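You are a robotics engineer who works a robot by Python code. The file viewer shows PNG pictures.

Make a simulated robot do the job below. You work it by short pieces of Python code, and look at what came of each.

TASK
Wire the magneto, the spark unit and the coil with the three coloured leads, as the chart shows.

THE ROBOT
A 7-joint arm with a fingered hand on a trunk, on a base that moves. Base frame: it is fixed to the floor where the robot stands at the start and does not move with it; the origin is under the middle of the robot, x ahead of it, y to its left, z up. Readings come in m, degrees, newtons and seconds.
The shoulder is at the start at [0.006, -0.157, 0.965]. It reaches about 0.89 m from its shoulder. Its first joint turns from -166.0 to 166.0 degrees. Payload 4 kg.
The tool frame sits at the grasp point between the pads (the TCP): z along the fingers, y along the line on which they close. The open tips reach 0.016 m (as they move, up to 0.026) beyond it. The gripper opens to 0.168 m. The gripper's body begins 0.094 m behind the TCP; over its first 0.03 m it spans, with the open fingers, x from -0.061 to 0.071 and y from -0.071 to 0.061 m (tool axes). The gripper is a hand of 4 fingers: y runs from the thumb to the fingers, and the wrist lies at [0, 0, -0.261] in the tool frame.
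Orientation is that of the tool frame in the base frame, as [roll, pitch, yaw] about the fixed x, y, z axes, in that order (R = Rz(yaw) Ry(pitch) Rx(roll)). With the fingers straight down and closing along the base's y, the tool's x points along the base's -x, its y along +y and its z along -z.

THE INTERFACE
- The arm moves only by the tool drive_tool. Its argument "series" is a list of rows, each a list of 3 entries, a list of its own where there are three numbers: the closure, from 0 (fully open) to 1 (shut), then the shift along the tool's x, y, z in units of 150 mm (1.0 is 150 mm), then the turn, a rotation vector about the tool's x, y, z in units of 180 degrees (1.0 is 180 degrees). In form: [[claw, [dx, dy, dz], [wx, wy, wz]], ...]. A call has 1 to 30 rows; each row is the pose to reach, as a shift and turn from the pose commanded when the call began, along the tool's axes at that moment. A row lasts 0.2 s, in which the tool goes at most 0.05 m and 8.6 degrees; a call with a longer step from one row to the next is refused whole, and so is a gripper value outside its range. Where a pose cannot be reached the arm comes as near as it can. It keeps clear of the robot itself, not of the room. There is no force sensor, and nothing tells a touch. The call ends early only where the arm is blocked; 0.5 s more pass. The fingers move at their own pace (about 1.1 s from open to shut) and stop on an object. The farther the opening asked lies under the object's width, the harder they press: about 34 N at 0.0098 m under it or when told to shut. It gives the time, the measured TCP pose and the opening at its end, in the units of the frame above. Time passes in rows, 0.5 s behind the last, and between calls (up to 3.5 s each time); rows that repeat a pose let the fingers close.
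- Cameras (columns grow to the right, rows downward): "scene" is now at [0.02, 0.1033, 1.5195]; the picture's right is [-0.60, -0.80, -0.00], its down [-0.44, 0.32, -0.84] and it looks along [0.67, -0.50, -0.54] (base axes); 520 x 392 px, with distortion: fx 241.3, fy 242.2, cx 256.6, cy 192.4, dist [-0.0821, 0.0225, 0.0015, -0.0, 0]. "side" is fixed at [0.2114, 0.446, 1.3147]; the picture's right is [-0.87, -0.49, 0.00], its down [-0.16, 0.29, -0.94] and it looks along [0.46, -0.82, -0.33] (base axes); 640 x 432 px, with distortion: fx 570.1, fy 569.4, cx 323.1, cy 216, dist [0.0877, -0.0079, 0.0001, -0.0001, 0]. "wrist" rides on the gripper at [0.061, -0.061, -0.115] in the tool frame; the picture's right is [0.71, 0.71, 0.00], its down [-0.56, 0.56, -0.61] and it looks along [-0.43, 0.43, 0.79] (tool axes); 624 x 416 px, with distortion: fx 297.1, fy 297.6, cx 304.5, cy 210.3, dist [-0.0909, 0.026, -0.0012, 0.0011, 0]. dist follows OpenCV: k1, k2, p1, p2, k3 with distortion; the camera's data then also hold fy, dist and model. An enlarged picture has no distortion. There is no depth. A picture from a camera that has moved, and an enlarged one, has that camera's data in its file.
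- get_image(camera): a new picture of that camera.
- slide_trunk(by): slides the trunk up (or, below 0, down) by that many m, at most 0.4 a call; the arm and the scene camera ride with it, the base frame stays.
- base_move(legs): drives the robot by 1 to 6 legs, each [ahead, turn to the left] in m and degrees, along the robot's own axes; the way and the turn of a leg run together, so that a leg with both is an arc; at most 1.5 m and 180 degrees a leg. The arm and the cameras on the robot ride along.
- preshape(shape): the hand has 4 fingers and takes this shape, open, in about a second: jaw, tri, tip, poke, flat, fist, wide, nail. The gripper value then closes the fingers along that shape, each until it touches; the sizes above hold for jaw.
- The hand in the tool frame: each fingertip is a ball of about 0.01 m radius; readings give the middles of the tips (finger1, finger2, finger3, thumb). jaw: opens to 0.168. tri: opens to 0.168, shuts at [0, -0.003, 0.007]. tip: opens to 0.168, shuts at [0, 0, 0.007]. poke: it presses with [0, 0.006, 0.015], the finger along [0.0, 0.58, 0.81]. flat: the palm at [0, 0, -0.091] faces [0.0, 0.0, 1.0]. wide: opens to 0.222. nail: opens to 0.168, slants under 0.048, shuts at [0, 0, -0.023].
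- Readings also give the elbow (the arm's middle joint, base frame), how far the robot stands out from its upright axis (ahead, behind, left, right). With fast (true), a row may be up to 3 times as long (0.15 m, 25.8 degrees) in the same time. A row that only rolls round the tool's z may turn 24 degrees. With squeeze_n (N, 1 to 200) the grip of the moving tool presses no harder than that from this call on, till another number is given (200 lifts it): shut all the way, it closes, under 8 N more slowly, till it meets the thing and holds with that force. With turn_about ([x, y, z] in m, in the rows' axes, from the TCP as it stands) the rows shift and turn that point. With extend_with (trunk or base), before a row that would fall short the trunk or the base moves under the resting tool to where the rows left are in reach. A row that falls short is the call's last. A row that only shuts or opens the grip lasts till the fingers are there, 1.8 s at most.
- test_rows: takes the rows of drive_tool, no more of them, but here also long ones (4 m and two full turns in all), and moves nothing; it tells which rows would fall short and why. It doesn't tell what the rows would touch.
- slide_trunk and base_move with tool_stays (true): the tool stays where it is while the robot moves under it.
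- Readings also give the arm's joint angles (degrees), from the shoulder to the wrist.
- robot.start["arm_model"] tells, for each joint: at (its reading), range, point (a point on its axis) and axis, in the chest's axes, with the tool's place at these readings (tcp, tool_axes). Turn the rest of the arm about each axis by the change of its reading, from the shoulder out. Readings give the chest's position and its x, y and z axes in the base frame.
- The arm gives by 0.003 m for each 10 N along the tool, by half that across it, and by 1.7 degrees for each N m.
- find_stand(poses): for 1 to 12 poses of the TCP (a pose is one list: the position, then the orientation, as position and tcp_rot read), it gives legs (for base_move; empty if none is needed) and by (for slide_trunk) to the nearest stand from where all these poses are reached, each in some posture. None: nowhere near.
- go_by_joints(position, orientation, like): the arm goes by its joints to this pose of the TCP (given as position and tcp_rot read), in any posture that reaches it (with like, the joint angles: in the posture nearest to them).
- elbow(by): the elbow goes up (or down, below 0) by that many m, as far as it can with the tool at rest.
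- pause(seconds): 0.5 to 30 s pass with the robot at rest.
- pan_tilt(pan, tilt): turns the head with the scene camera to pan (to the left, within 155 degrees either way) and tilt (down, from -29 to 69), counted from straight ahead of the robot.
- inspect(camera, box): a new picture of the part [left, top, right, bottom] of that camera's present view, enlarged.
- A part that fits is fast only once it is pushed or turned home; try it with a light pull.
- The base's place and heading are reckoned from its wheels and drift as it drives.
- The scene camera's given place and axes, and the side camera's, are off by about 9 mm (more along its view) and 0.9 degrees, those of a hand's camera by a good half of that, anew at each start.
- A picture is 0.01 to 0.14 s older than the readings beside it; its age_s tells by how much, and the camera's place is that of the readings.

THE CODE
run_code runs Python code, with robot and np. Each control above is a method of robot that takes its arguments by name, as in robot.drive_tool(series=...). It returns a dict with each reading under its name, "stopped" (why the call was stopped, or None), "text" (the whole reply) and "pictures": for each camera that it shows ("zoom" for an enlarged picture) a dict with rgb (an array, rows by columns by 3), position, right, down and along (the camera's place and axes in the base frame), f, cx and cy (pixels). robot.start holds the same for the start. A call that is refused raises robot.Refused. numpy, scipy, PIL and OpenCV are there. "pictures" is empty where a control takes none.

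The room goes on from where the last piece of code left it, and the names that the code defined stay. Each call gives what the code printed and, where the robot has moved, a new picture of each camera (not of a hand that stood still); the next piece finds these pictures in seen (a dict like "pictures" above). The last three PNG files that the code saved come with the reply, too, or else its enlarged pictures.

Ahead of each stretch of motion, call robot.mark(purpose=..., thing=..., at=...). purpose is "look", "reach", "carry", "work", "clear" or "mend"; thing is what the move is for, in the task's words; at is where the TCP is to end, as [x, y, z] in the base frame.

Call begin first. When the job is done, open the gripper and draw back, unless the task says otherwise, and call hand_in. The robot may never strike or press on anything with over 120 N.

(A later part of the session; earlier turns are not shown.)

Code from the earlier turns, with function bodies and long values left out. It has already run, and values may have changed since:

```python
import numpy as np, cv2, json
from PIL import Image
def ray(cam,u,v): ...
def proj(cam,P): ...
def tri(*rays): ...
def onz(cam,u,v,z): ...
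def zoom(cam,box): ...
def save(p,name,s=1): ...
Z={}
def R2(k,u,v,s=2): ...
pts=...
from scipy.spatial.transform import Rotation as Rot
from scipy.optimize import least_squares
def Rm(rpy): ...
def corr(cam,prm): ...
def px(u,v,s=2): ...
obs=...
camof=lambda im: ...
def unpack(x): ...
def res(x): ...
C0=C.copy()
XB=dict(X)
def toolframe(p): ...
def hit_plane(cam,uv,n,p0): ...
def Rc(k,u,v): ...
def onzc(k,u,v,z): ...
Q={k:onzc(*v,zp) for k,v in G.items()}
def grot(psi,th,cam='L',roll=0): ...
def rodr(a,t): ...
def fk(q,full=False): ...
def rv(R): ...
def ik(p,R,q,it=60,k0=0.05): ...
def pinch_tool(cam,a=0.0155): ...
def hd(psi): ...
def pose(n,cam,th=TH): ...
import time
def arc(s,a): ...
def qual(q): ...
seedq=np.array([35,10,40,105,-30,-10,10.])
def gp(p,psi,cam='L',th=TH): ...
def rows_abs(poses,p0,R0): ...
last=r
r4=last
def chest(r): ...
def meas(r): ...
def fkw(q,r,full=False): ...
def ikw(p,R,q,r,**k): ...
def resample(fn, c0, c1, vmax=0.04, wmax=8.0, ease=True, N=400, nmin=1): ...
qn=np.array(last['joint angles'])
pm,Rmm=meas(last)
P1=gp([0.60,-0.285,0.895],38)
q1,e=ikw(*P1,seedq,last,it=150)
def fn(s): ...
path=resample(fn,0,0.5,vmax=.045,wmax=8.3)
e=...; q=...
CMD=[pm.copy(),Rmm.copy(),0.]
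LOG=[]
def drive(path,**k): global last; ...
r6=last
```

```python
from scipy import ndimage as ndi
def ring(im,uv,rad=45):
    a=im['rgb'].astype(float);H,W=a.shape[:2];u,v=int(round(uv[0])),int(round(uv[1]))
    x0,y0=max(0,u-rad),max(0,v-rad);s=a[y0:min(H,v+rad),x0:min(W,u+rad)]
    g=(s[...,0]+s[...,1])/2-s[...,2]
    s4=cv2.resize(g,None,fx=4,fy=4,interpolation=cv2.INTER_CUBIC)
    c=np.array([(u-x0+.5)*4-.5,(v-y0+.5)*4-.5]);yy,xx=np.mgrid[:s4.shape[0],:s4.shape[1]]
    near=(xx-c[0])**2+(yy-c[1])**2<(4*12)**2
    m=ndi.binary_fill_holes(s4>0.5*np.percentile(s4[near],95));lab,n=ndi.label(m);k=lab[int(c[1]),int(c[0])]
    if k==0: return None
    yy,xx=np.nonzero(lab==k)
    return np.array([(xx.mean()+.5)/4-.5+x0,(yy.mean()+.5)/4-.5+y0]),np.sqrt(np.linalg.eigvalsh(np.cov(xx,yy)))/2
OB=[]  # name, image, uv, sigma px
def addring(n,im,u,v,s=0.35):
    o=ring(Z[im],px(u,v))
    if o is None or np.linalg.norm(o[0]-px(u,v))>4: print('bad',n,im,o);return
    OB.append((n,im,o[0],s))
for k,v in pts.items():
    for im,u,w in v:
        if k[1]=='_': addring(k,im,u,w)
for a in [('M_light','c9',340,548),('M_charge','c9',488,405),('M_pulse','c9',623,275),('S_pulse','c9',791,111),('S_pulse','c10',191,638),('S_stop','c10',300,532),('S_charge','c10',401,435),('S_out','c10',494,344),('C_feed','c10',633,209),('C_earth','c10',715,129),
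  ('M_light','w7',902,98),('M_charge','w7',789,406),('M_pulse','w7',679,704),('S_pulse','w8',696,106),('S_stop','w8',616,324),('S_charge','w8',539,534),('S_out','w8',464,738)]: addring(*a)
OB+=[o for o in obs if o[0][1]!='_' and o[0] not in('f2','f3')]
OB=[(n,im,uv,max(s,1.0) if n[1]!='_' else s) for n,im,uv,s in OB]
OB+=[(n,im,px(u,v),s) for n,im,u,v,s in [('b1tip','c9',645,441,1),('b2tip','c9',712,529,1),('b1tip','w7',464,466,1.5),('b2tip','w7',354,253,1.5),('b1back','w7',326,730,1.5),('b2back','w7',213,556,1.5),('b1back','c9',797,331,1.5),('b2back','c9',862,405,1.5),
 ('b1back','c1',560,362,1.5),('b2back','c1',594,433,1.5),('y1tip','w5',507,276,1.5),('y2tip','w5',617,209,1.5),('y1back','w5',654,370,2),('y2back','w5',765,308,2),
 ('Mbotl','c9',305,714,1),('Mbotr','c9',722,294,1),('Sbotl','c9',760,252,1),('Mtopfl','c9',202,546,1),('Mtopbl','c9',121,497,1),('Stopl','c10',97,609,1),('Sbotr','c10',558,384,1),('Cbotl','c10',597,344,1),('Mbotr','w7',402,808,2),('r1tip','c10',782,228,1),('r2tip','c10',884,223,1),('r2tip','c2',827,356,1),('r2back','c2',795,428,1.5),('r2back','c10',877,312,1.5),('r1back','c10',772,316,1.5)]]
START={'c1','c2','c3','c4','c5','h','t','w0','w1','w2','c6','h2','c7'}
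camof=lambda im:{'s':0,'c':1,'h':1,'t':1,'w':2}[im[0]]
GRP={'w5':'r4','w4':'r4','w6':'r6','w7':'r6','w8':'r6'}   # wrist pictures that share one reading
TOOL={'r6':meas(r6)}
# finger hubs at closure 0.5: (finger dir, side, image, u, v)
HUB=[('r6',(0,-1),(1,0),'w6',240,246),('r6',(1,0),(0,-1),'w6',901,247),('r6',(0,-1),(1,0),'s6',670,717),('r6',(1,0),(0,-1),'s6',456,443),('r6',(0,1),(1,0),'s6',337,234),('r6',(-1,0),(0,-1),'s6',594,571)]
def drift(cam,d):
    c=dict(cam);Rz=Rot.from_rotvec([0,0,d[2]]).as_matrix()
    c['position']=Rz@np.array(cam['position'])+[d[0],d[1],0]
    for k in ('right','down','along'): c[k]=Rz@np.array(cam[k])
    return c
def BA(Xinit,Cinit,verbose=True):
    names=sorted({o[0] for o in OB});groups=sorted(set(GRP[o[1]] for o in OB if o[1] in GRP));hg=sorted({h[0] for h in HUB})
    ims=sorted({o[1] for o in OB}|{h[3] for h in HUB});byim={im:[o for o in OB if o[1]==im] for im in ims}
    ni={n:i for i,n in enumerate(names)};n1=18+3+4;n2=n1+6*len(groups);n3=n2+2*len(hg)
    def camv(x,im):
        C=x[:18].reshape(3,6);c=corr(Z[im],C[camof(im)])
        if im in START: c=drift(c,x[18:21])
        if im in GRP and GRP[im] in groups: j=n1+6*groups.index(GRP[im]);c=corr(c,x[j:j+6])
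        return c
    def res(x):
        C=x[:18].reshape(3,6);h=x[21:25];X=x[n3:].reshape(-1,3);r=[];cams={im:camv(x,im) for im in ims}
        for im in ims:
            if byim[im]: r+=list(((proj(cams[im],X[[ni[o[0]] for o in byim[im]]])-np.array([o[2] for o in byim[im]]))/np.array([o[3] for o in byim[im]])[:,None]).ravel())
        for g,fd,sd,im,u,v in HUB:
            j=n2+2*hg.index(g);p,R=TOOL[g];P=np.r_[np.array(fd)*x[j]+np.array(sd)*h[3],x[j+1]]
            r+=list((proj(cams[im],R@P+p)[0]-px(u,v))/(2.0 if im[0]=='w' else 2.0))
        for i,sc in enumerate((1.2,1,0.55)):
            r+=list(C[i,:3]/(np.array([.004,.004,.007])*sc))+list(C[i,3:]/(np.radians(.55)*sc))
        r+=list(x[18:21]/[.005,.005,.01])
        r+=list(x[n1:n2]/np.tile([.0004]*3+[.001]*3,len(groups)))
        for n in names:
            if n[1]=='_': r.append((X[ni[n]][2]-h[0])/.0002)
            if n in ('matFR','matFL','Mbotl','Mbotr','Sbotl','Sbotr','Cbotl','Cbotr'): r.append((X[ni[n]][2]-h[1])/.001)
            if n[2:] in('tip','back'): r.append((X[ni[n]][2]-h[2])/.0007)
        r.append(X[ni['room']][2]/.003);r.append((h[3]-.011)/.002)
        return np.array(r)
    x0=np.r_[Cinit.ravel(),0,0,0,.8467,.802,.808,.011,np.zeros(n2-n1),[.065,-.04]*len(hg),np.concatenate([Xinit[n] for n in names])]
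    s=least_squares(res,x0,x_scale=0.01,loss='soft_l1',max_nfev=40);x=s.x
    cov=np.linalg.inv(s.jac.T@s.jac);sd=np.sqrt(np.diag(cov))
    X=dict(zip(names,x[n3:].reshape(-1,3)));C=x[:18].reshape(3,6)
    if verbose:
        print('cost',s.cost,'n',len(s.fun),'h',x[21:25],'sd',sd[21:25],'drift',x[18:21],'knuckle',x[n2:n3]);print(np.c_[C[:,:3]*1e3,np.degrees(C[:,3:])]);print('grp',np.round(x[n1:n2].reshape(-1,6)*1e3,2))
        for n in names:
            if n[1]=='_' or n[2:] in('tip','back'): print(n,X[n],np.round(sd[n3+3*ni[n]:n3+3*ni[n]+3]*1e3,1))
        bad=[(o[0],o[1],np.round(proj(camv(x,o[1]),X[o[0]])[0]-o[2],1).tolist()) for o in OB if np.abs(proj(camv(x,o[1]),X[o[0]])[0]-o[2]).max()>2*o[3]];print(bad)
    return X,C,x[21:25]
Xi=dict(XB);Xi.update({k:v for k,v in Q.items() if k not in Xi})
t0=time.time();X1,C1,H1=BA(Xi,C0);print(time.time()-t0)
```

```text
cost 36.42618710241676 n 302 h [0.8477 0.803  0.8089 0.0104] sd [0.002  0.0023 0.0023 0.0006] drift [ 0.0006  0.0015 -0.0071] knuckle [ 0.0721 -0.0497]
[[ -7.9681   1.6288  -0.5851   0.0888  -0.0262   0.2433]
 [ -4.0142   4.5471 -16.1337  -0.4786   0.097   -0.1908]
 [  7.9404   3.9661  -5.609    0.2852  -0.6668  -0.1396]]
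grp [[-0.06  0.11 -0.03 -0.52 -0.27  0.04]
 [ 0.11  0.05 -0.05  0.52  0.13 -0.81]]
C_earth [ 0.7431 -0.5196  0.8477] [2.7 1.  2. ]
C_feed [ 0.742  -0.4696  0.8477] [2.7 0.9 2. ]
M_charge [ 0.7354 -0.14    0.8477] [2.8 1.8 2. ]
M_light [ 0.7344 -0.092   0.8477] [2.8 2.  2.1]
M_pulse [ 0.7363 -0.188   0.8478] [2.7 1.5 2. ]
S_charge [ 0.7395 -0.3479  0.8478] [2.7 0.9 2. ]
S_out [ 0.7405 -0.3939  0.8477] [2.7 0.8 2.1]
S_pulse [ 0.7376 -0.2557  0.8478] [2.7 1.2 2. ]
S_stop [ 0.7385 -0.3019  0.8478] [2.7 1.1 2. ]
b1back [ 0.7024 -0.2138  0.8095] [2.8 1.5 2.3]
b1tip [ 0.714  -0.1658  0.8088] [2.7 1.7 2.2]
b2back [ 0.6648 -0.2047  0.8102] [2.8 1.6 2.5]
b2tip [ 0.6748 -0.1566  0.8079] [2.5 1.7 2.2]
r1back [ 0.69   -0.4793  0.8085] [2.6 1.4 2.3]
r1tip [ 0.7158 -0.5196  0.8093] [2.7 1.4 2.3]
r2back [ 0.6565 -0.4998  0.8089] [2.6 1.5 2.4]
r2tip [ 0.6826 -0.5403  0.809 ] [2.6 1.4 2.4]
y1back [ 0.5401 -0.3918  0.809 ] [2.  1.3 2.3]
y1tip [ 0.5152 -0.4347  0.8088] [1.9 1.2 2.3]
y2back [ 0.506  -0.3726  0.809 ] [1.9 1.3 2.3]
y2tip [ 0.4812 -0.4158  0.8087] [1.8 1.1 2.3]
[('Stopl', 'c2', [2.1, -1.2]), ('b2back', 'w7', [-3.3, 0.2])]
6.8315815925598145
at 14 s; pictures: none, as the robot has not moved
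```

```python
TH=52
def gp(p,psi,cam='L',th=None,roll=0):
    R=grot(psi,TH if th is None else th,cam,roll);return np.array(p)-R@pinch_tool(cam),R
def c_of_a(a): return 1-2*(a*2**.5-.0095)/.168
def r_of_c(c): return .0095+.084*(1-c)
def knuckle(r,z=.007):
    b=np.array([.044,-.0995]);t=np.array([r,z]);d=np.linalg.norm(t-b);L1,L2=.057,.061
    a=(L1**2-L2**2+d*d)/(2*d);h=np.sqrt(max(L1**2-a*a,0));e=(t-b)/d
    return b+a*e+h*np.array([e[1],-e[0]])
FD=np.array([[1,0,0],[0,1,0],[-1,0,0],[0,-1,0.]]);EZ=np.array([0,0,1.])
def hand_spheres(rs):
    S=[]
    for i,(d,r) in enumerate(zip(FD,rs)):
        k=knuckle(r);B=.044*d-.0995*EZ;K=k[0]*d+k[1]*EZ;T=r*d+.007*EZ
        S.append((T,.0095,'tip%d'%i))
        for s in (.25,.5,.75): S.append((T+(K-T)*s,.011,'dist%d'%i))
        S.append((K,.014,'kn%d'%i))
        for s in (.33,.66,1): S.append((K+(B-K)*s,.013,'prox%d'%i))
        S.append((.04*d-.12*EZ,.022,'palm'))
    S+=[(np.array([.067,-.067,-.126]),.022,'cam')]+[(z*EZ,.042,'wrist') for z in (-.14,-.18,-.22)]+[(-.261*EZ,.06,'wrist')]
    return S
def set_world(X,H):
    global WX,MAT,SZ,FPSI,FO,FN,FL,BOX
    WX=X;SZ,MAT=H[0],H[1];sk=np.array([X[n] for n in X if n[1]=='_']);k=np.polyfit(sk[:,1],sk[:,0],1)
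    FPSI=np.degrees(np.arctan(-k[0]));FN=hd(FPSI);FL=hd(FPSI+90);FO=np.r_[X['M_charge'][:2],MAT]
    y=lambda n:(X[n]-FO)@FL
    BOX={'mag':([0,-.074,0],[.034,.074,.086]),'spark':([0,y('S_out')-.024,0],[.034,y('S_pulse')+.026,.086]),'coil':([0,y('C_earth')-.028,0],[.034,y('C_feed')+.028,.086]),
     'stator':([.003,-.055,.086],[.04,.055,.197]),'module':([.004,y('S_charge')-.018,.086],[.03,y('S_stop')+.02,.136]),'coiltop':([.002,y('C_earth')-.012,.086],[.034,y('C_feed')+.014,.15]),'chart':([.10,-.38,.17],[.13,.07,.5])}
set_world(X1,H1);print(FPSI)
def clearance(c,p,R,rs=None,table=True):
    S=hand_spheres(rs if rs is not None else [r_of_c(c)]*4);P=np.array([s[0] for s in S])@R.T+p;rad=np.array([s[1] for s in S])
    B=np.stack([(P-FO)@FN,(P-FO)@FL,P[:,2]-MAT],1);out=[]
    for n,(lo,hi) in BOX.items():
        d=np.linalg.norm(np.maximum(0,np.maximum(lo-B,B-hi)),axis=1)-rad;i=d.argmin();out.append((round(d[i]*1e3,1),n,S[i][2]))
    d=B[:,2]-rad;i=d.argmin()
    return min(out),(round(d[i]*1e3,1),S[i][2])
def check(path,every=1):
    for i,(c,p,R) in enumerate(path):
        if i%every==0 or i==len(path)-1: print(i,round(c,2),np.round(p,3),clearance(c,p,R))
    print(robot.test_rows(series=rows_abs(path[:30],CMD[0],CMD[1]))['text'].split('\n')[0])
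from scipy.interpolate import PchipInterpolator
def spin(cam): return {'L':0.,'T':90.,'R':180.}[cam] if isinstance(cam,str) else cam
def gq(v):
    # v: pinch xyz, heading, tilt, spin of the hand about its axis (0 camera left, 90 top, 180 right), roll about the plug
    R=grot(v[3],v[4],'L',v[6]);p=np.array(v[:3])-R@pinch_tool('L')
    return p,R@Rot.from_rotvec([0,0,np.radians(v[5])]).as_matrix()
def way(ws,cs=None,vmax=.04,wmax=8.,nmin=1):
    ws=np.array(ws,float);d=np.maximum(np.linalg.norm(np.diff(ws[:,:3],axis=0),axis=1)/vmax,np.abs(np.diff(ws[:,3:],axis=0)).max(1)/wmax)+1e-6
    t=np.r_[0,np.cumsum(d)]/d.sum();cs=[CMD[2]]*len(ws) if cs is None else cs
    f=PchipInterpolator(t,np.c_[ws,cs]);rec=[]
    def fn(s): rec.append(s);return gq(f(s))
    P=resample(fn,0,0,vmax,wmax,N=150,nmin=nmin);ss=rec[-len(P):]
    return [(float(np.clip(f(s)[7],0,1)),p,R) for s,(c,p,R) in zip(ss,P)]
print(np.abs(gq([0,0,0,10,52,90,0])[1]-grot(10,52,'T')).max(),np.abs(gq([0,0,0,10,52,180,0])[1]-grot(10,52,'R')).max())
V=np.array([0.60,-0.285,0.895,38,55,0,0.])
psi=79.;g=X1['b2tip']-.0345*hd(psi);g[2]=MAT+.0095
hv=g-.012*hd(psi)+[0,0,.032];cpre=c_of_a(.019);print(g,cpre)
Vn=np.r_[hv,psi-2,TH,0,0]
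path=way([V,Vn],[.5,cpre]);check(path)
print(clearance(cpre,*gq(np.r_[g,psi,TH,0,0])))
rr=robot.get_image(camera='wrist');print([k for k in rr],rr.get('position'))
```

```text
1.1624137048123027
3.3306690738754696e-16 1.1102230246251565e-16
[ 0.6682 -0.1905  0.8125] 0.793213598987038
0 0.53 [ 0.609 -0.275  0.907] ((np.float64(81.4), 'module', 'tip1'), (np.float64(61.8), 'tip2'))
1 0.59 [ 0.622 -0.258  0.897] ((np.float64(72.2), 'spark', 'tip1'), (np.float64(54.6), 'tip2'))
2 0.65 [ 0.635 -0.241  0.886] ((np.float64(59.4), 'spark', 'tip1'), (np.float64(47.4), 'tip2'))
3 0.71 [ 0.648 -0.224  0.876] ((np.float64(48.4), 'spark', 'dist1'), (np.float64(40.2), 'tip2'))
4 0.76 [ 0.66  -0.207  0.866] ((np.float64(35.6), 'mag', 'dist1'), (np.float64(32.9), 'tip2'))
5 0.79 [ 0.667 -0.198  0.861] ((np.float64(26.3), 'stator', 'kn1'), (np.float64(29.2), 'tip2'))
every row is in reach
((np.float64(14.2), 'mag', 'kn1'), (np.float64(-2.8), 'tip2'))
['stopped', 'text', 'taken', 'pictures'] None
at 14 s; pictures: scene, wrist, side
```

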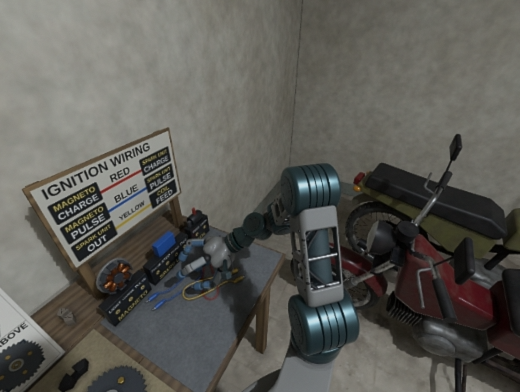

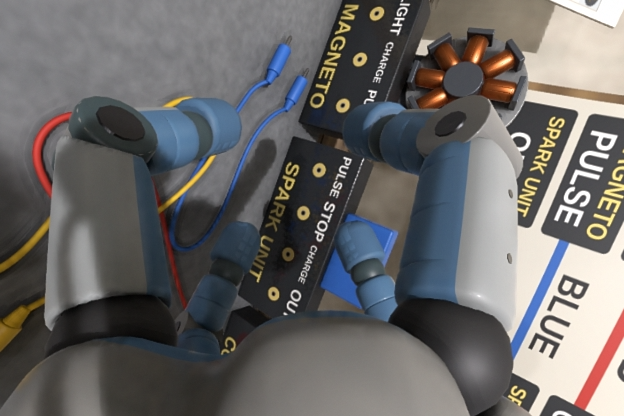

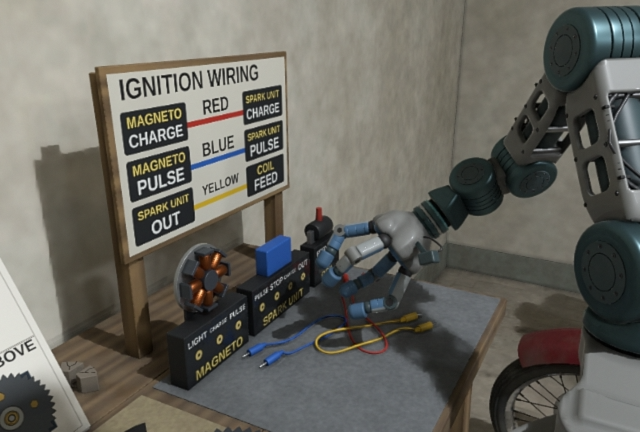

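```python
def camR(c):
    R=np.stack([c['right'],c['down'],c['along']],1);U,_,Vt=np.linalg.svd(R);return U@Vt
for im,r_ in (('w0',robot.start),('w4',r4),('w6',r6)):
    p,R=meas(r_);print(im,R.T@(Z[im]['position']-p),np.round(R.T@camR(Z[im]),4).ravel())
print(Z['w6']['position'],Z['w7']['position'],seen['wrist']['position'],r6['pictures']['wrist']['position'] if 'wrist' in r6.get('pictures',{}) else None)
r=drive(path);V=Vn;r9=last
Z['w9']=robot.get_image(camera='wrist')['pictures']['wrist'];save(Z['w9'],'w9.png',2)
Z['s7']=zoom('side',[215,255,375,385]);save(Z['s7'],'s7.png',2)
p,R=meas(r9);print(R.T@(Z['w9']['position']-p))
```

```text
w0 [ 0.0614 -0.0621 -0.1152] [ 0.7083 -0.5573 -0.4333  0.7059  0.5596  0.4343  0.0004 -0.6134  0.7897]
w4 [ 0.0621 -0.0612 -0.1139] [ 0.7071 -0.5585 -0.4336  0.7071  0.557   0.4357 -0.0018 -0.6147  0.7887]
w6 [ 0.0599 -0.0622 -0.1165] [ 0.7066 -0.5572 -0.4362  0.7076  0.5555  0.4366 -0.0009 -0.6172  0.7868]
[ 0.4725 -0.2714  0.9774] [ 0.4725 -0.2714  0.9774] [ 0.4725 -0.2714  0.9774] None
t 15.5 pos [ 0.6649 -0.1958  0.8616] err mm [-1.9  2.6  0.6] deg [ 0.18 -0.12  0.28] w 0.0373 q [40.8, -31.3, 49.1, 93.3, -67.4, 37.6, -22.9] chest z 1.0446
tips [[0.0223, 0.0002, 0.0043], [-0.0001, 0.0242, 0.004], [-0.0234, -0.0001, 0.0034], [-0.0006, -0.0241, 0.0053]]
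[ 0.0588 -0.061  -0.1169]
at 15 s; pictures: scene, wrist, side, w9.png, s7.png
```

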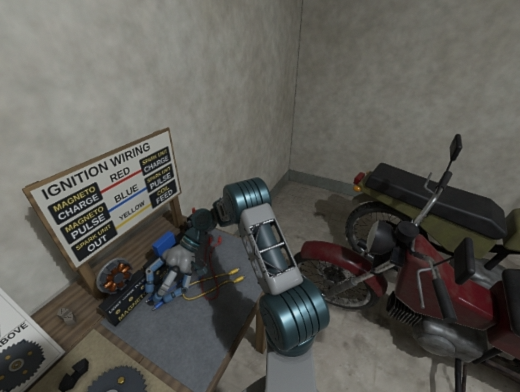

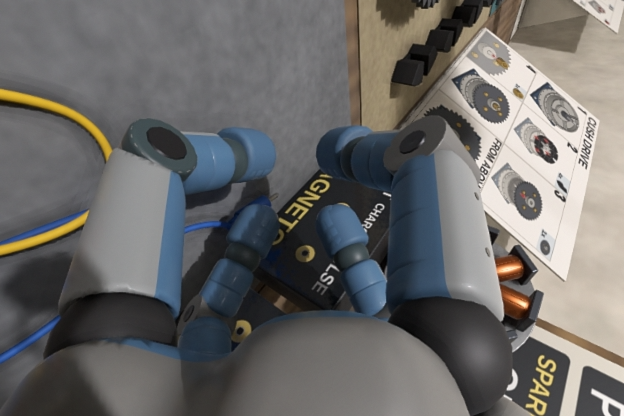

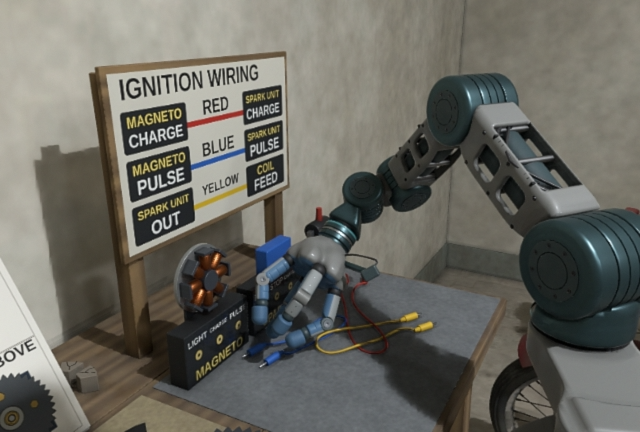

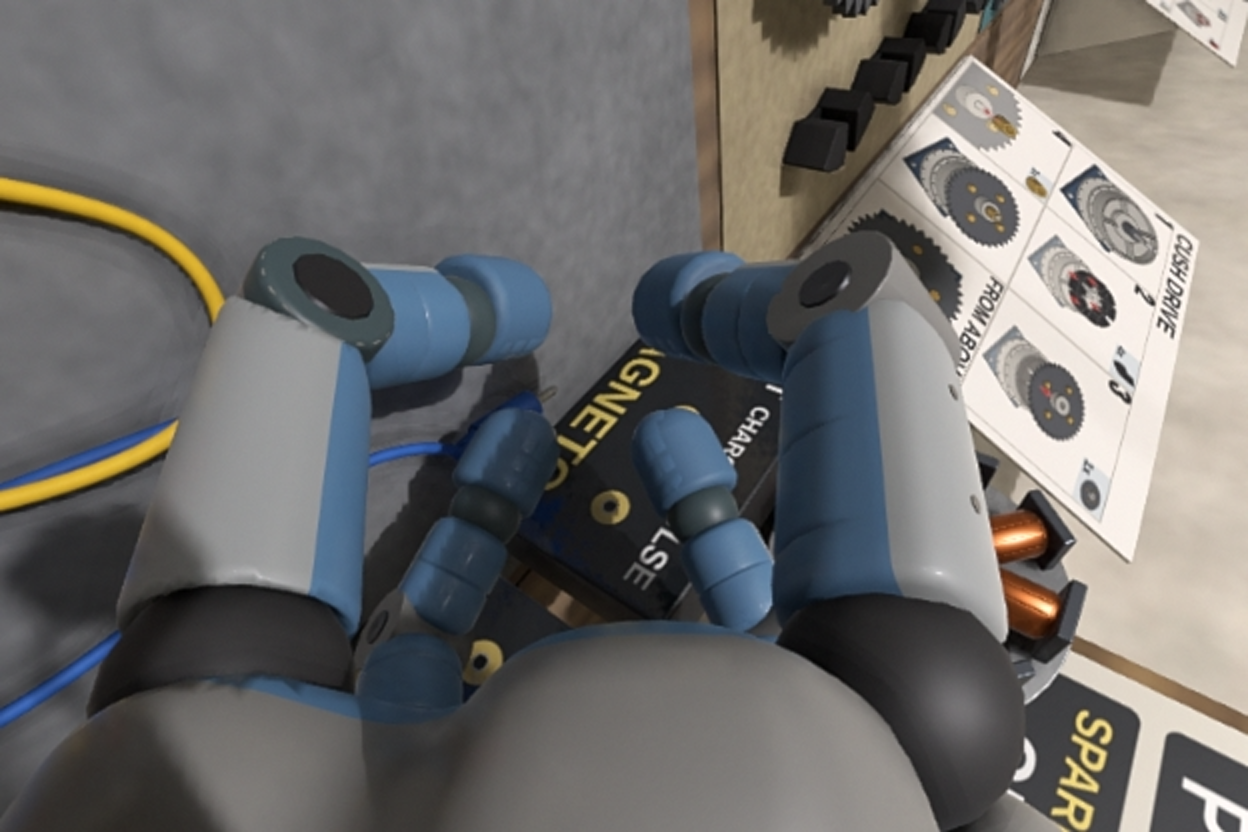

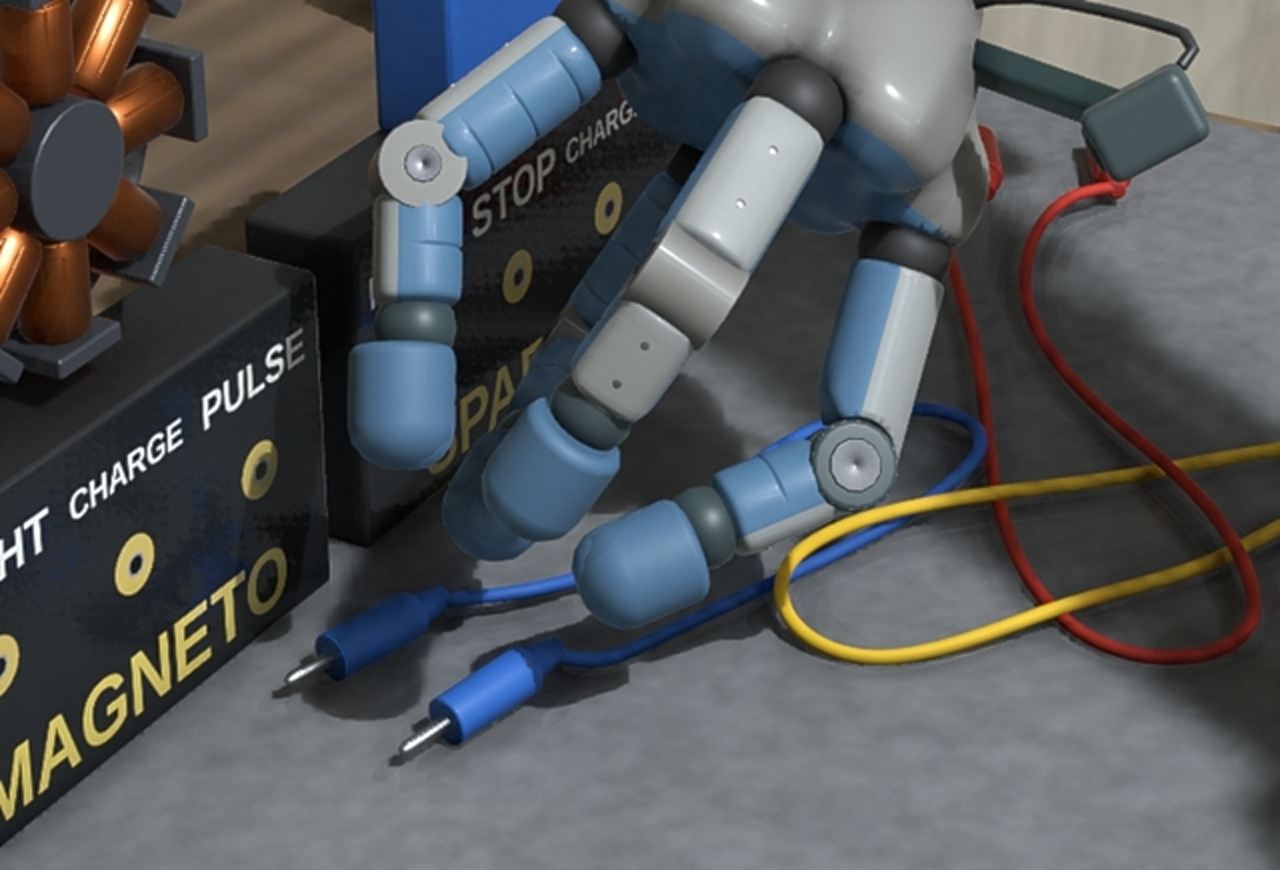

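```python
Z['w10']=zoom('wrist',[200,110,400,350]);
def toolof(cam):
    Rc_=camR(cam);R=Rc_@WM_R.T;return cam['position']-R@WM_p,R
WM_p=np.array([.061,-.061,-.1153])
a_=np.array([-.061,.061,.1113]);a_/=np.linalg.norm(a_);r_=np.array([1,1,0])/2**.5;WM_R=np.stack([r_,np.cross(a_,r_),a_],1);print(WM_R)
for im,r_ in (('w0',robot.start),('w4',r4),('w6',r6),('w9',r9)):
    p,R=toolof(Z[im]);pm_,Rm_=meas(r_);print(im,p,np.round((p-pm_)*1e3,1),np.round(np.degrees(rv(R@Rm_.T)),2))
print('cmd',CMD[0],np.round(np.degrees(rv(toolof(Z['w9'])[1]@CMD[1].T)),2))
def overlay(cam,spheres,name,s=2,col=(255,0,0)):
    im=cv2.resize(cam['rgb'],None,fx=s,fy=s,interpolation=cv2.INTER_CUBIC)
    for P,rad in spheres:
        d=P-cam['position'];n=d/np.linalg.norm(d);e1=np.cross(n,[0.1,0.2,1]);e1/=np.linalg.norm(e1);e2=np.cross(n,e1)
        t=np.linspace(0,2*np.pi,30)[:,None];uv=(proj(cam,P+rad*(np.cos(t)*e1+np.sin(t)*e2))+.5)*s-.5
        cv2.polylines(im,[np.round(uv*16).astype(np.int32)],True,col,1,cv2.LINE_AA,4)
    Image.fromarray(im).save(name)
p,R=toolof(Z['w9']);T=np.array(r9['fingertips'])@R.T+p
overlay(corr(Z['w10'],C1[2]),[(t,.0095) for t in T],'o1.png')
overlay(corr(Z['s7'],C1[0]),[(t,.0095) for t in T]+[(X1['b2tip'],.002),(X1['M_pulse'],.002)],'o2.png')
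save(Z['w10'],'w10.png',2)
```

```text
[[ 0.7071 -0.5589 -0.4332]
 [ 0.7071  0.5589  0.4332]
 [ 0.     -0.6126  0.7904]]
w0 [ 0.1161 -0.4136  1.0845] [-0.4 -1.  -0. ] [ 0.03 -0.06  0.1 ]
w4 [ 0.0625 -0.4742  1.084 ] [-0.9  0.6 -1.2] [ 0.15 -0.11  0.  ]
w6 [ 0.6001 -0.2822  0.9116] [-1.5 -1.9 -0.4] [-0.09 -0.14 -0.3 ]
w9 [ 0.666  -0.1986  0.8613] [ 1.1 -2.8 -0.3] [-0.12 -0.03 -0.04]
cmd [ 0.6668 -0.1984  0.861 ] [ 0.06 -0.15  0.24]
at 15 s; pictures: o1.png, o2.png, w10.png
```

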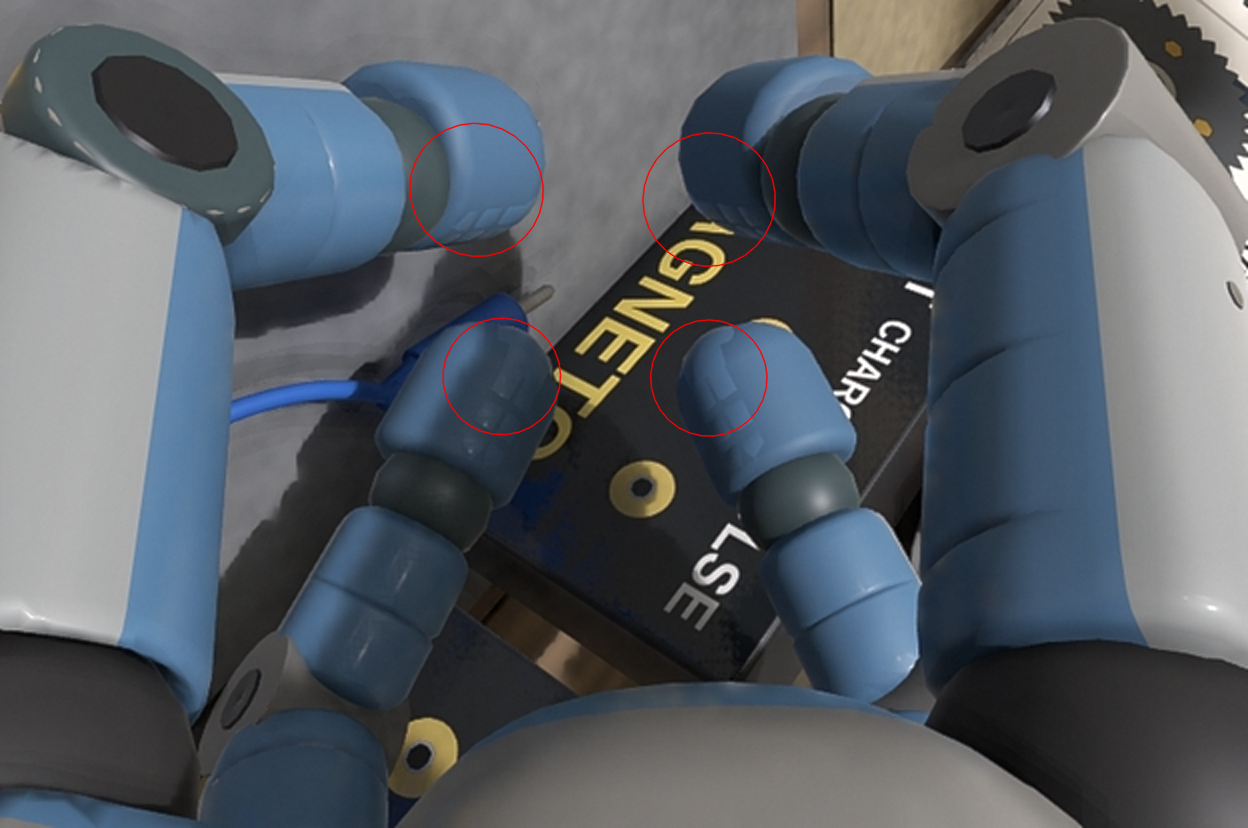

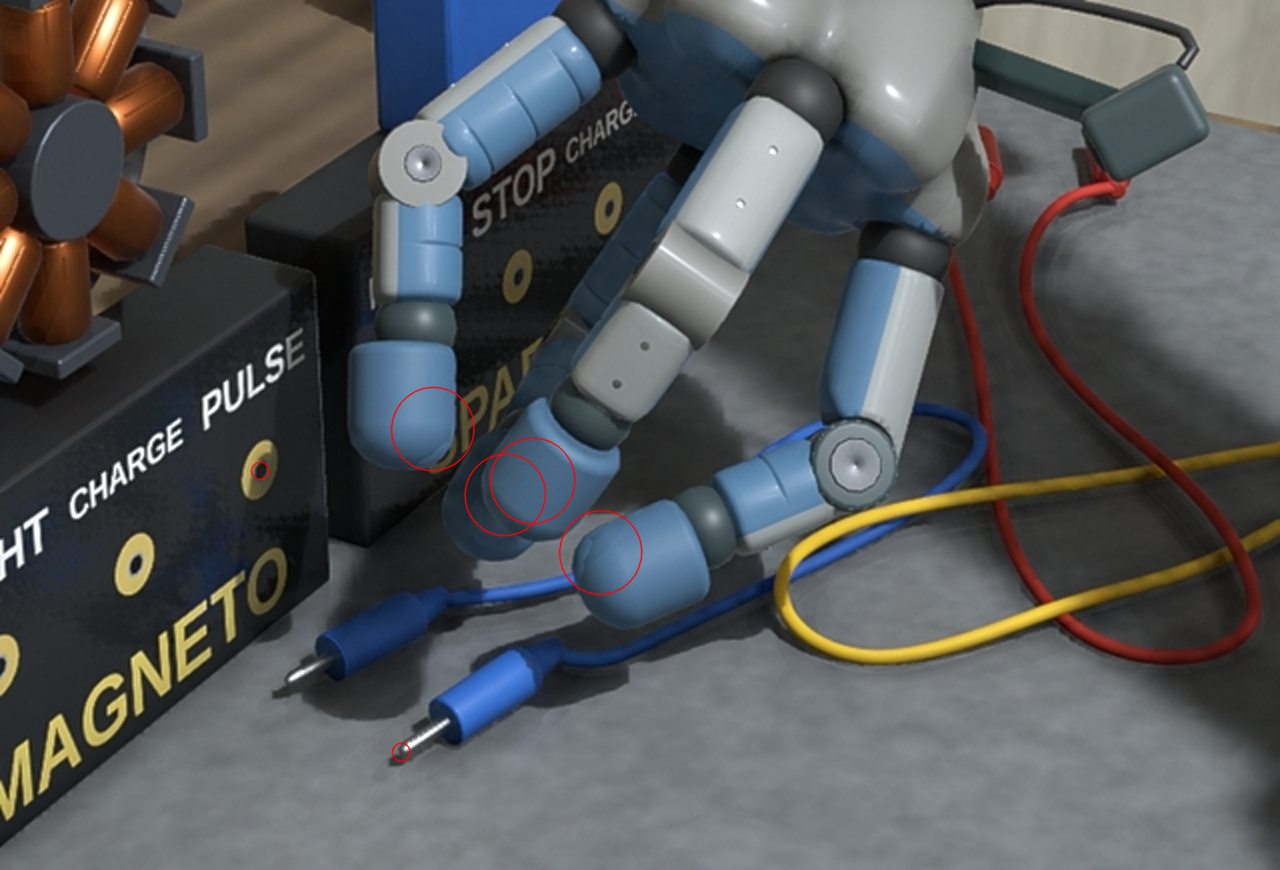

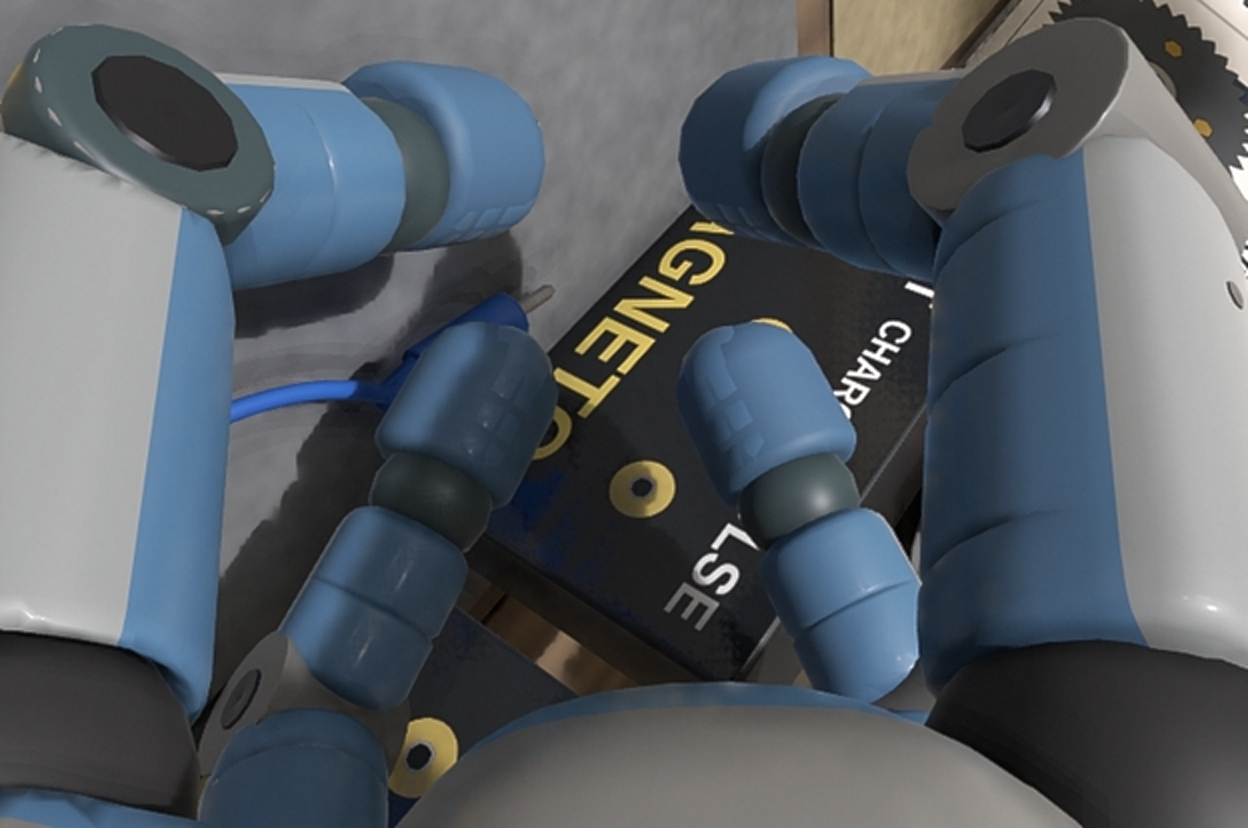

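```python
print(np.abs(seen['wrist']['rgb'].astype(int)-Z['w9']['rgb']).mean(),Z['w9']['age_s'],Z['s7']['age_s'])
r=robot.pause(seconds=0.5);print(r['text']);last=r;r10=r
Z['w11']=zoom('wrist',[200,110,400,350]);Z['s8']=zoom('side',[215,255,375,385])
p,R=toolof(Z['w11']);print(p);T=np.array(r10['fingertips'])@R.T+p
overlay(corr(Z['w11'],C1[2]),[(t,.0095) for t in T],'o1.png')
overlay(corr(Z['s8'],C1[0]),[(t,.0095) for t in T]+[(X1['b2tip'],.002),(X1['M_pulse'],.002)],'o2.png')
```

```text
2.857768583579882 0.117 0.132
clock: 16.0
position: [0.6647, -0.1962, 0.8617]
tcp_rot: [137.6, -33.9, 135.7]
width: 0.0357
shape: jaw
fingertips: [[0.0263, 0.0007, 0.0068], [-0.0007, 0.0263, 0.006], [-0.0259, 0.0004, 0.0063], [-0.0003, -0.027, 0.0058]]
joint angles: [40.9, -31.4, 49.0, 93.5, -67.3, 37.4, -22.9]
elbow: [0.4381, -0.3554, 1.1913]
trunk travel left (down, up): [-0.529, 0.061]
robot x, y, heading: [0.1319, -0.0494, -25.2]
stands out: [0.644, 0.26, 0.267, 0.267]
chest position: [0.1339, -0.0503, 1.0446]
chest axes: [[0.9044, -0.4268, -0.0001], [0.4268, 0.9044, 0.0], [0.0, -0.0001, 1.0]]
head pan, tilt: [-36.6, 33.0]
[ 0.665  -0.1983  0.8622]
at 16 s; pictures: scene, wrist, side, o1.png, o2.png
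```

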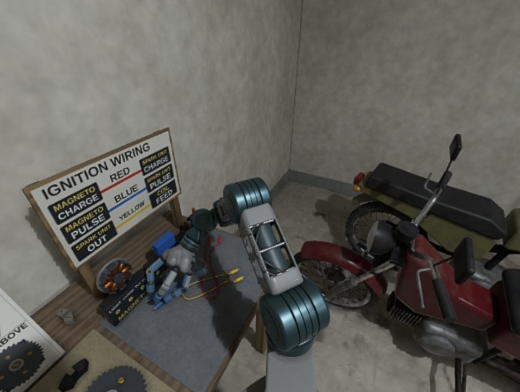

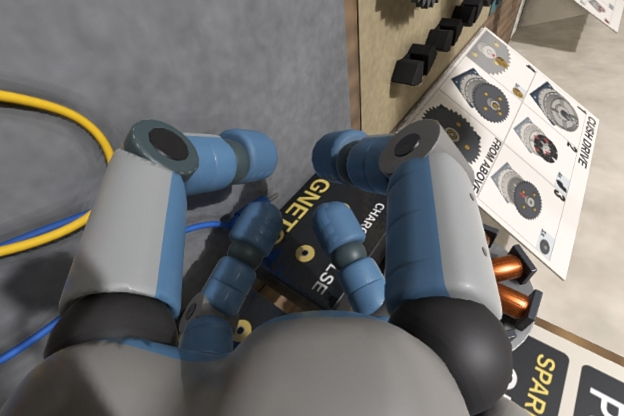

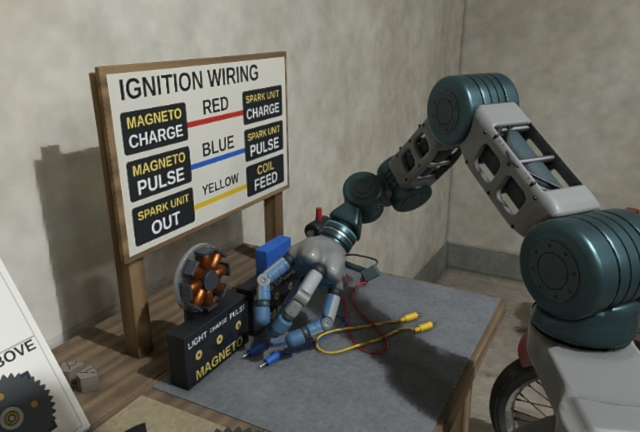

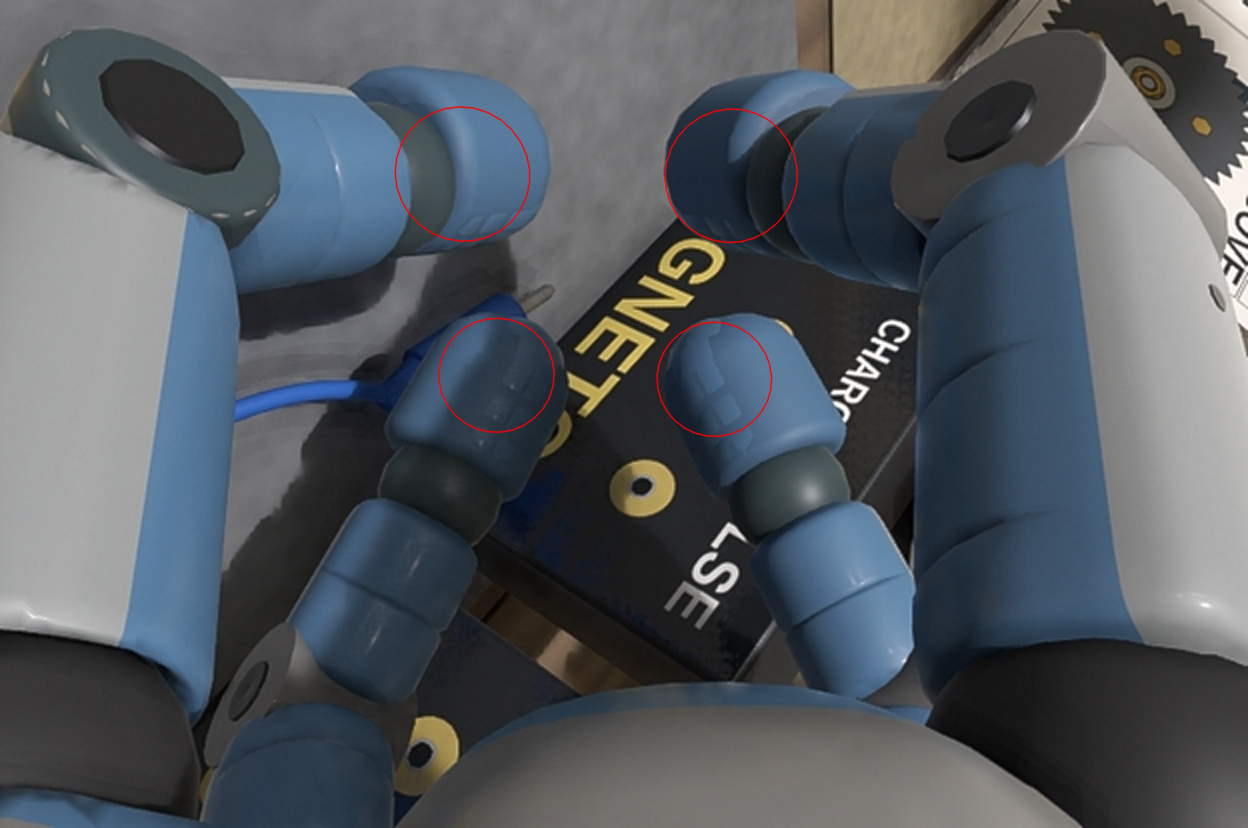

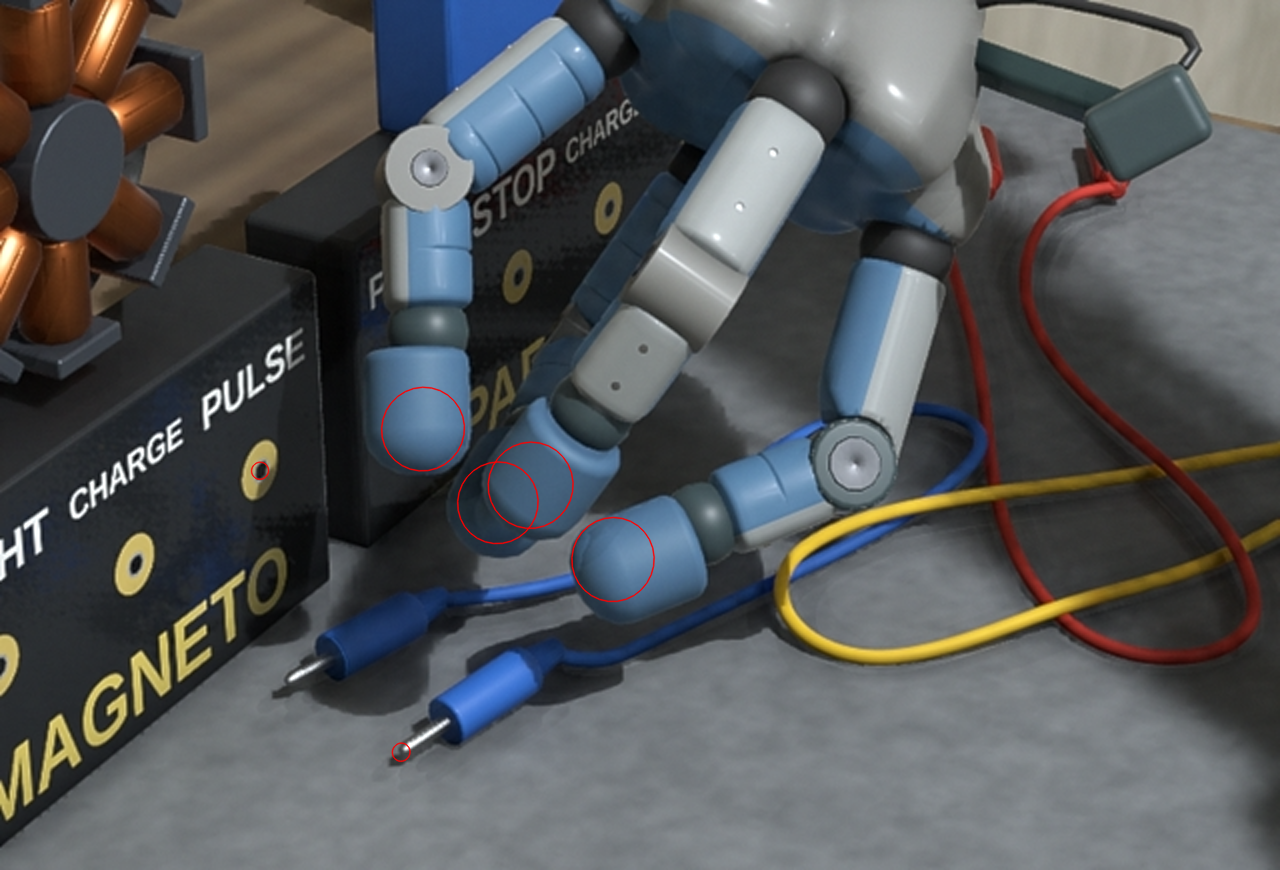

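```python
TOOL={'r4':meas(r4),'r6':(P1[0].copy(),P1[1].copy()),'r10':(CMD[0].copy(),CMD[1].copy())}
GRP={'w5':'r4','w4':'r4','w6':'r6','w7':'r6','w8':'r6','w11':'r10'}
addring('M_pulse','w11',642,488)
OB+=[('S_pulse','w11',px(421,755),1.5),('b1tip','w11',px(554,288),1.5)]
print(proj(corr(Z['w11'],C1[2]),[X1['b1tip'],X1['b2tip'],X1['S_pulse'],X1['M_pulse']])*2)
HUB=[h for h in HUB if h[0]=='r6']+[('r10',(0,-1),(1,0),'w11',172,115),('r10',(1,0),(0,-1),'w11',988,121),('r10',(-1,0),(0,-1),'w11',248,692),('r10',(0,-1),(1,0),'s8',855,465),('r10',(0,1),(1,0),'s8',430,168)]
def attool(cam,p,R):
    c=dict(cam);c['position']=p+R@WM_p;c['right'],c['down'],c['along']=(R@WM_R).T;return c
def BA(Xinit,Cinit,verbose=True,sp=.0006,sr=.0025):
    names=sorted({o[0] for o in OB});groups=sorted(TOOL);hg=sorted({(h[0],h[1]) for h in HUB})
    ims=sorted({o[1] for o in OB}|{h[3] for h in HUB});byim={im:[o for o in OB if o[1]==im] for im in ims}
    ni={n:i for i,n in enumerate(names)};n1=18+3+8;n2=n1+6*len(groups);n3=n2+len(hg)
    idx={im:[ni[o[0]] for o in byim[im]] for im in ims};UV={im:np.array([o[2] for o in byim[im]]) for im in ims};SG={im:np.array([o[3] for o in byim[im]])[:,None] for im in ims}
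    def tl(x,g):
        j=n1+6*groups.index(g);p,R=TOOL[g];return p+x[j:j+3],Rot.from_rotvec(x[j+3:j+6]).as_matrix()@R
    def camv(x,im):
        C=x[:18].reshape(3,6);c=Z[im]
        if im in GRP: c=attool(c,*tl(x,GRP[im]))
        c=corr(c,C[camof(im)])
        if im in START: c=drift(c,x[18:21])
        return c
    def res(x):
        C=x[:18].reshape(3,6);h=x[21:29];X=x[n3:].reshape(-1,3);r=[];cams={im:camv(x,im) for im in ims}
        for im in ims:
            if byim[im]: r+=list(((proj(cams[im],X[idx[im]])-UV[im])/SG[im]).ravel())
        for g,fd,sd,im,u,v in HUB:
            a=x[n2+hg.index((g,fd))];p,R=tl(x,g);P=np.r_[np.array(fd)*(h[5]+h[7]*np.sin(a))+np.array(sd)*(h[4] if fd==(0,-1) else h[3]),h[6]+h[7]*np.cos(a)]
            r+=list((proj(cams[im],R@P+p)[0]-px(u,v))/(Z[im]['f']/(290 if im[0]=='w' else 1400)))
        for i,sc in enumerate((1.5,1.3,1.)):
            r+=list(C[i,:3]/(np.array([.005,.005,.008])*sc))+list(C[i,3:]/(np.radians(.55)*sc))
        r+=list(x[18:21]/[.005,.005,.01])
        r+=list(x[n1:n2]/np.tile([sp]*3+[sr]*3,len(groups)))
        for n in names:
            if n[1]=='_': r.append((X[ni[n]][2]-h[0])/.0002)
            if n in ('matFR','matFL','Mbotl','Mbotr','Sbotl','Sbotr','Cbotl','Cbotr'): r.append((X[ni[n]][2]-h[1])/.001)
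            if n[2:] in('tip','back'): r.append((X[ni[n]][2]-h[2])/.0007)
        r.append(X[ni['room']][2]/.005);r+=list((h[3:]-[.011,.012,.044,-.0995,.057])/.002)
        return np.array(r)
    x0=np.r_[Cinit.ravel(),0,0,0,.8467,.802,.808,.011,.012,.044,-.0995,.057,np.zeros(n2-n1),[.35]*len(hg),np.concatenate([Xinit[n] for n in names])]
    s=least_squares(res,x0,x_scale=0.01,loss='soft_l1',max_nfev=30);x=s.x
    cov=np.linalg.inv(s.jac.T@s.jac);sd=np.sqrt(np.diag(cov))
    X=dict(zip(names,x[n3:].reshape(-1,3)));C=x[:18].reshape(3,6)
    if verbose:
        print('cost',s.cost,'n',len(s.fun),'h',x[21:29],'sd',sd[21:24],'drift',x[18:21],'knuckle',np.degrees(x[n2:n3]));print(np.c_[C[:,:3]*1e3,np.degrees(C[:,3:])]);print(groups,'\n',np.round(x[n1:n2].reshape(-1,6)*1e3,2))
        for n in names:
            if n[1]=='_' or n[2:] in('tip','back'): print(n,X[n],np.round(sd[n3+3*ni[n]:n3+3*ni[n]+3]*1e3,1))
        bad=[(o[0],o[1],np.round(proj(camv(x,o[1]),X[o[0]])[0]-o[2],1).tolist()) for o in OB if np.abs(proj(camv(x,o[1]),X[o[0]])[0]-o[2]).max()>2*o[3]];print(bad,'hub',np.round(s.fun[2*len(OB):2*len(OB)+2*len(HUB)],1))
    return X,C,x[21:29]
X2,C2,H2=BA(X1,C1)
```

```text
bad M_pulse w11 None
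[[546.0962 281.4983]
 [531.9742 115.2494]
 [411.0202 747.6607]
 [634.5886 482.1891]]
cost 52.21770743463614 n 326 h [ 0.8438  0.7991  0.8048  0.0095  0.0094  0.0433 -0.0998  0.0628] sd [0.0019 0.002  0.002 ] drift [ 0.0005  0.     -0.0071] knuckle [17.4012 14.708  17.7737 14.571  20.8023 27.4088 21.8947 25.5121]
[[-12.7719   4.47     1.7201   0.1031  -0.0241   0.1697]
 [ -7.633    4.3783 -13.7535  -0.5396   0.0532  -0.2831]
 [  5.9014   2.5288  -1.8356   0.1078  -0.6485  -0.0791]]
['r10', 'r4', 'r6'] 
 [[-0.41 -0.61 -0.38 -0.27 -0.44 -0.41]
 [ 0.01  0.15  0.02  0.81 -0.35  0.8 ]
 [ 0.21  0.31  0.37  0.28  1.1   2.06]]
C_earth [ 0.7486 -0.52    0.8438] [2.1 1.2 1.9]
C_feed [ 0.7476 -0.4699  0.8438] [2.  1.1 1.9]
M_charge [ 0.7405 -0.1395  0.8438] [1.9 1.6 1.9]
M_light [ 0.7394 -0.0913  0.8439] [1.9 1.7 1.9]
M_pulse [ 0.7415 -0.1877  0.8438] [1.8 1.4 1.9]
S_charge [ 0.7449 -0.3479  0.8438] [1.9 1.1 1.9]
S_out [ 0.7459 -0.394   0.8438] [1.9 1.1 1.9]
S_pulse [ 0.7429 -0.2556  0.8438] [1.8 1.2 1.9]
S_stop [ 0.744  -0.3019  0.8438] [1.8 1.1 1.9]
b1back [ 0.7076 -0.2137  0.8053] [2.  1.4 2.1]
b1tip [ 0.7191 -0.1654  0.8048] [1.8 1.5 2. ]
b2back [ 0.67   -0.2046  0.806 ] [2.2 1.5 2.3]
b2tip [ 0.6799 -0.1564  0.8039] [1.7 1.5 2. ]
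r1back [ 0.6955 -0.4799  0.8044] [2.  1.5 2.1]
r1tip [ 0.7214 -0.5202  0.8053] [2.1 1.6 2.1]
r2back [ 0.6619 -0.5005  0.8048] [2.2 1.6 2.1]
r2tip [ 0.6881 -0.541   0.8049] [2.2 1.5 2.1]
y1back [ 0.5455 -0.3927  0.8049] [1.6 1.4 2. ]
y1tip [ 0.5206 -0.4359  0.8046] [1.6 1.3 2. ]
y2back [ 0.5113 -0.3734  0.8048] [1.6 1.3 2. ]
y2tip [ 0.4865 -0.4169  0.8045] [1.6 1.2 2. ]
[('Stopl', 'c2', [2.2, -1.2]), ('b2back', 'w7', [-3.5, 0.2])] hub [ 0.1 -0.6 -2.3  0.   0.3  0.4 -0.2  0.   2.1  8.2 -5.3 -0.4  0.4  1.2  2.  -1.  -1.9  2.  -0.2 -0.  -0.7 -1.9]
at 16 s; pictures: none, as the robot has not moved
```

```python
Z['c11']=zoom('scene',[125,245,210,315]);save(Z['c11'],'c11.png',2)
Z['s9']=zoom('side',[245,280,351,372]);save(Z['s9'],'s9.png',2)
Z['w12']=zoom('wrist',[230,200,334,340]);save(Z['w12'],'w12.png',2)
```

```text
at 16 s; pictures: c11.png, s9.png, w12.png
```

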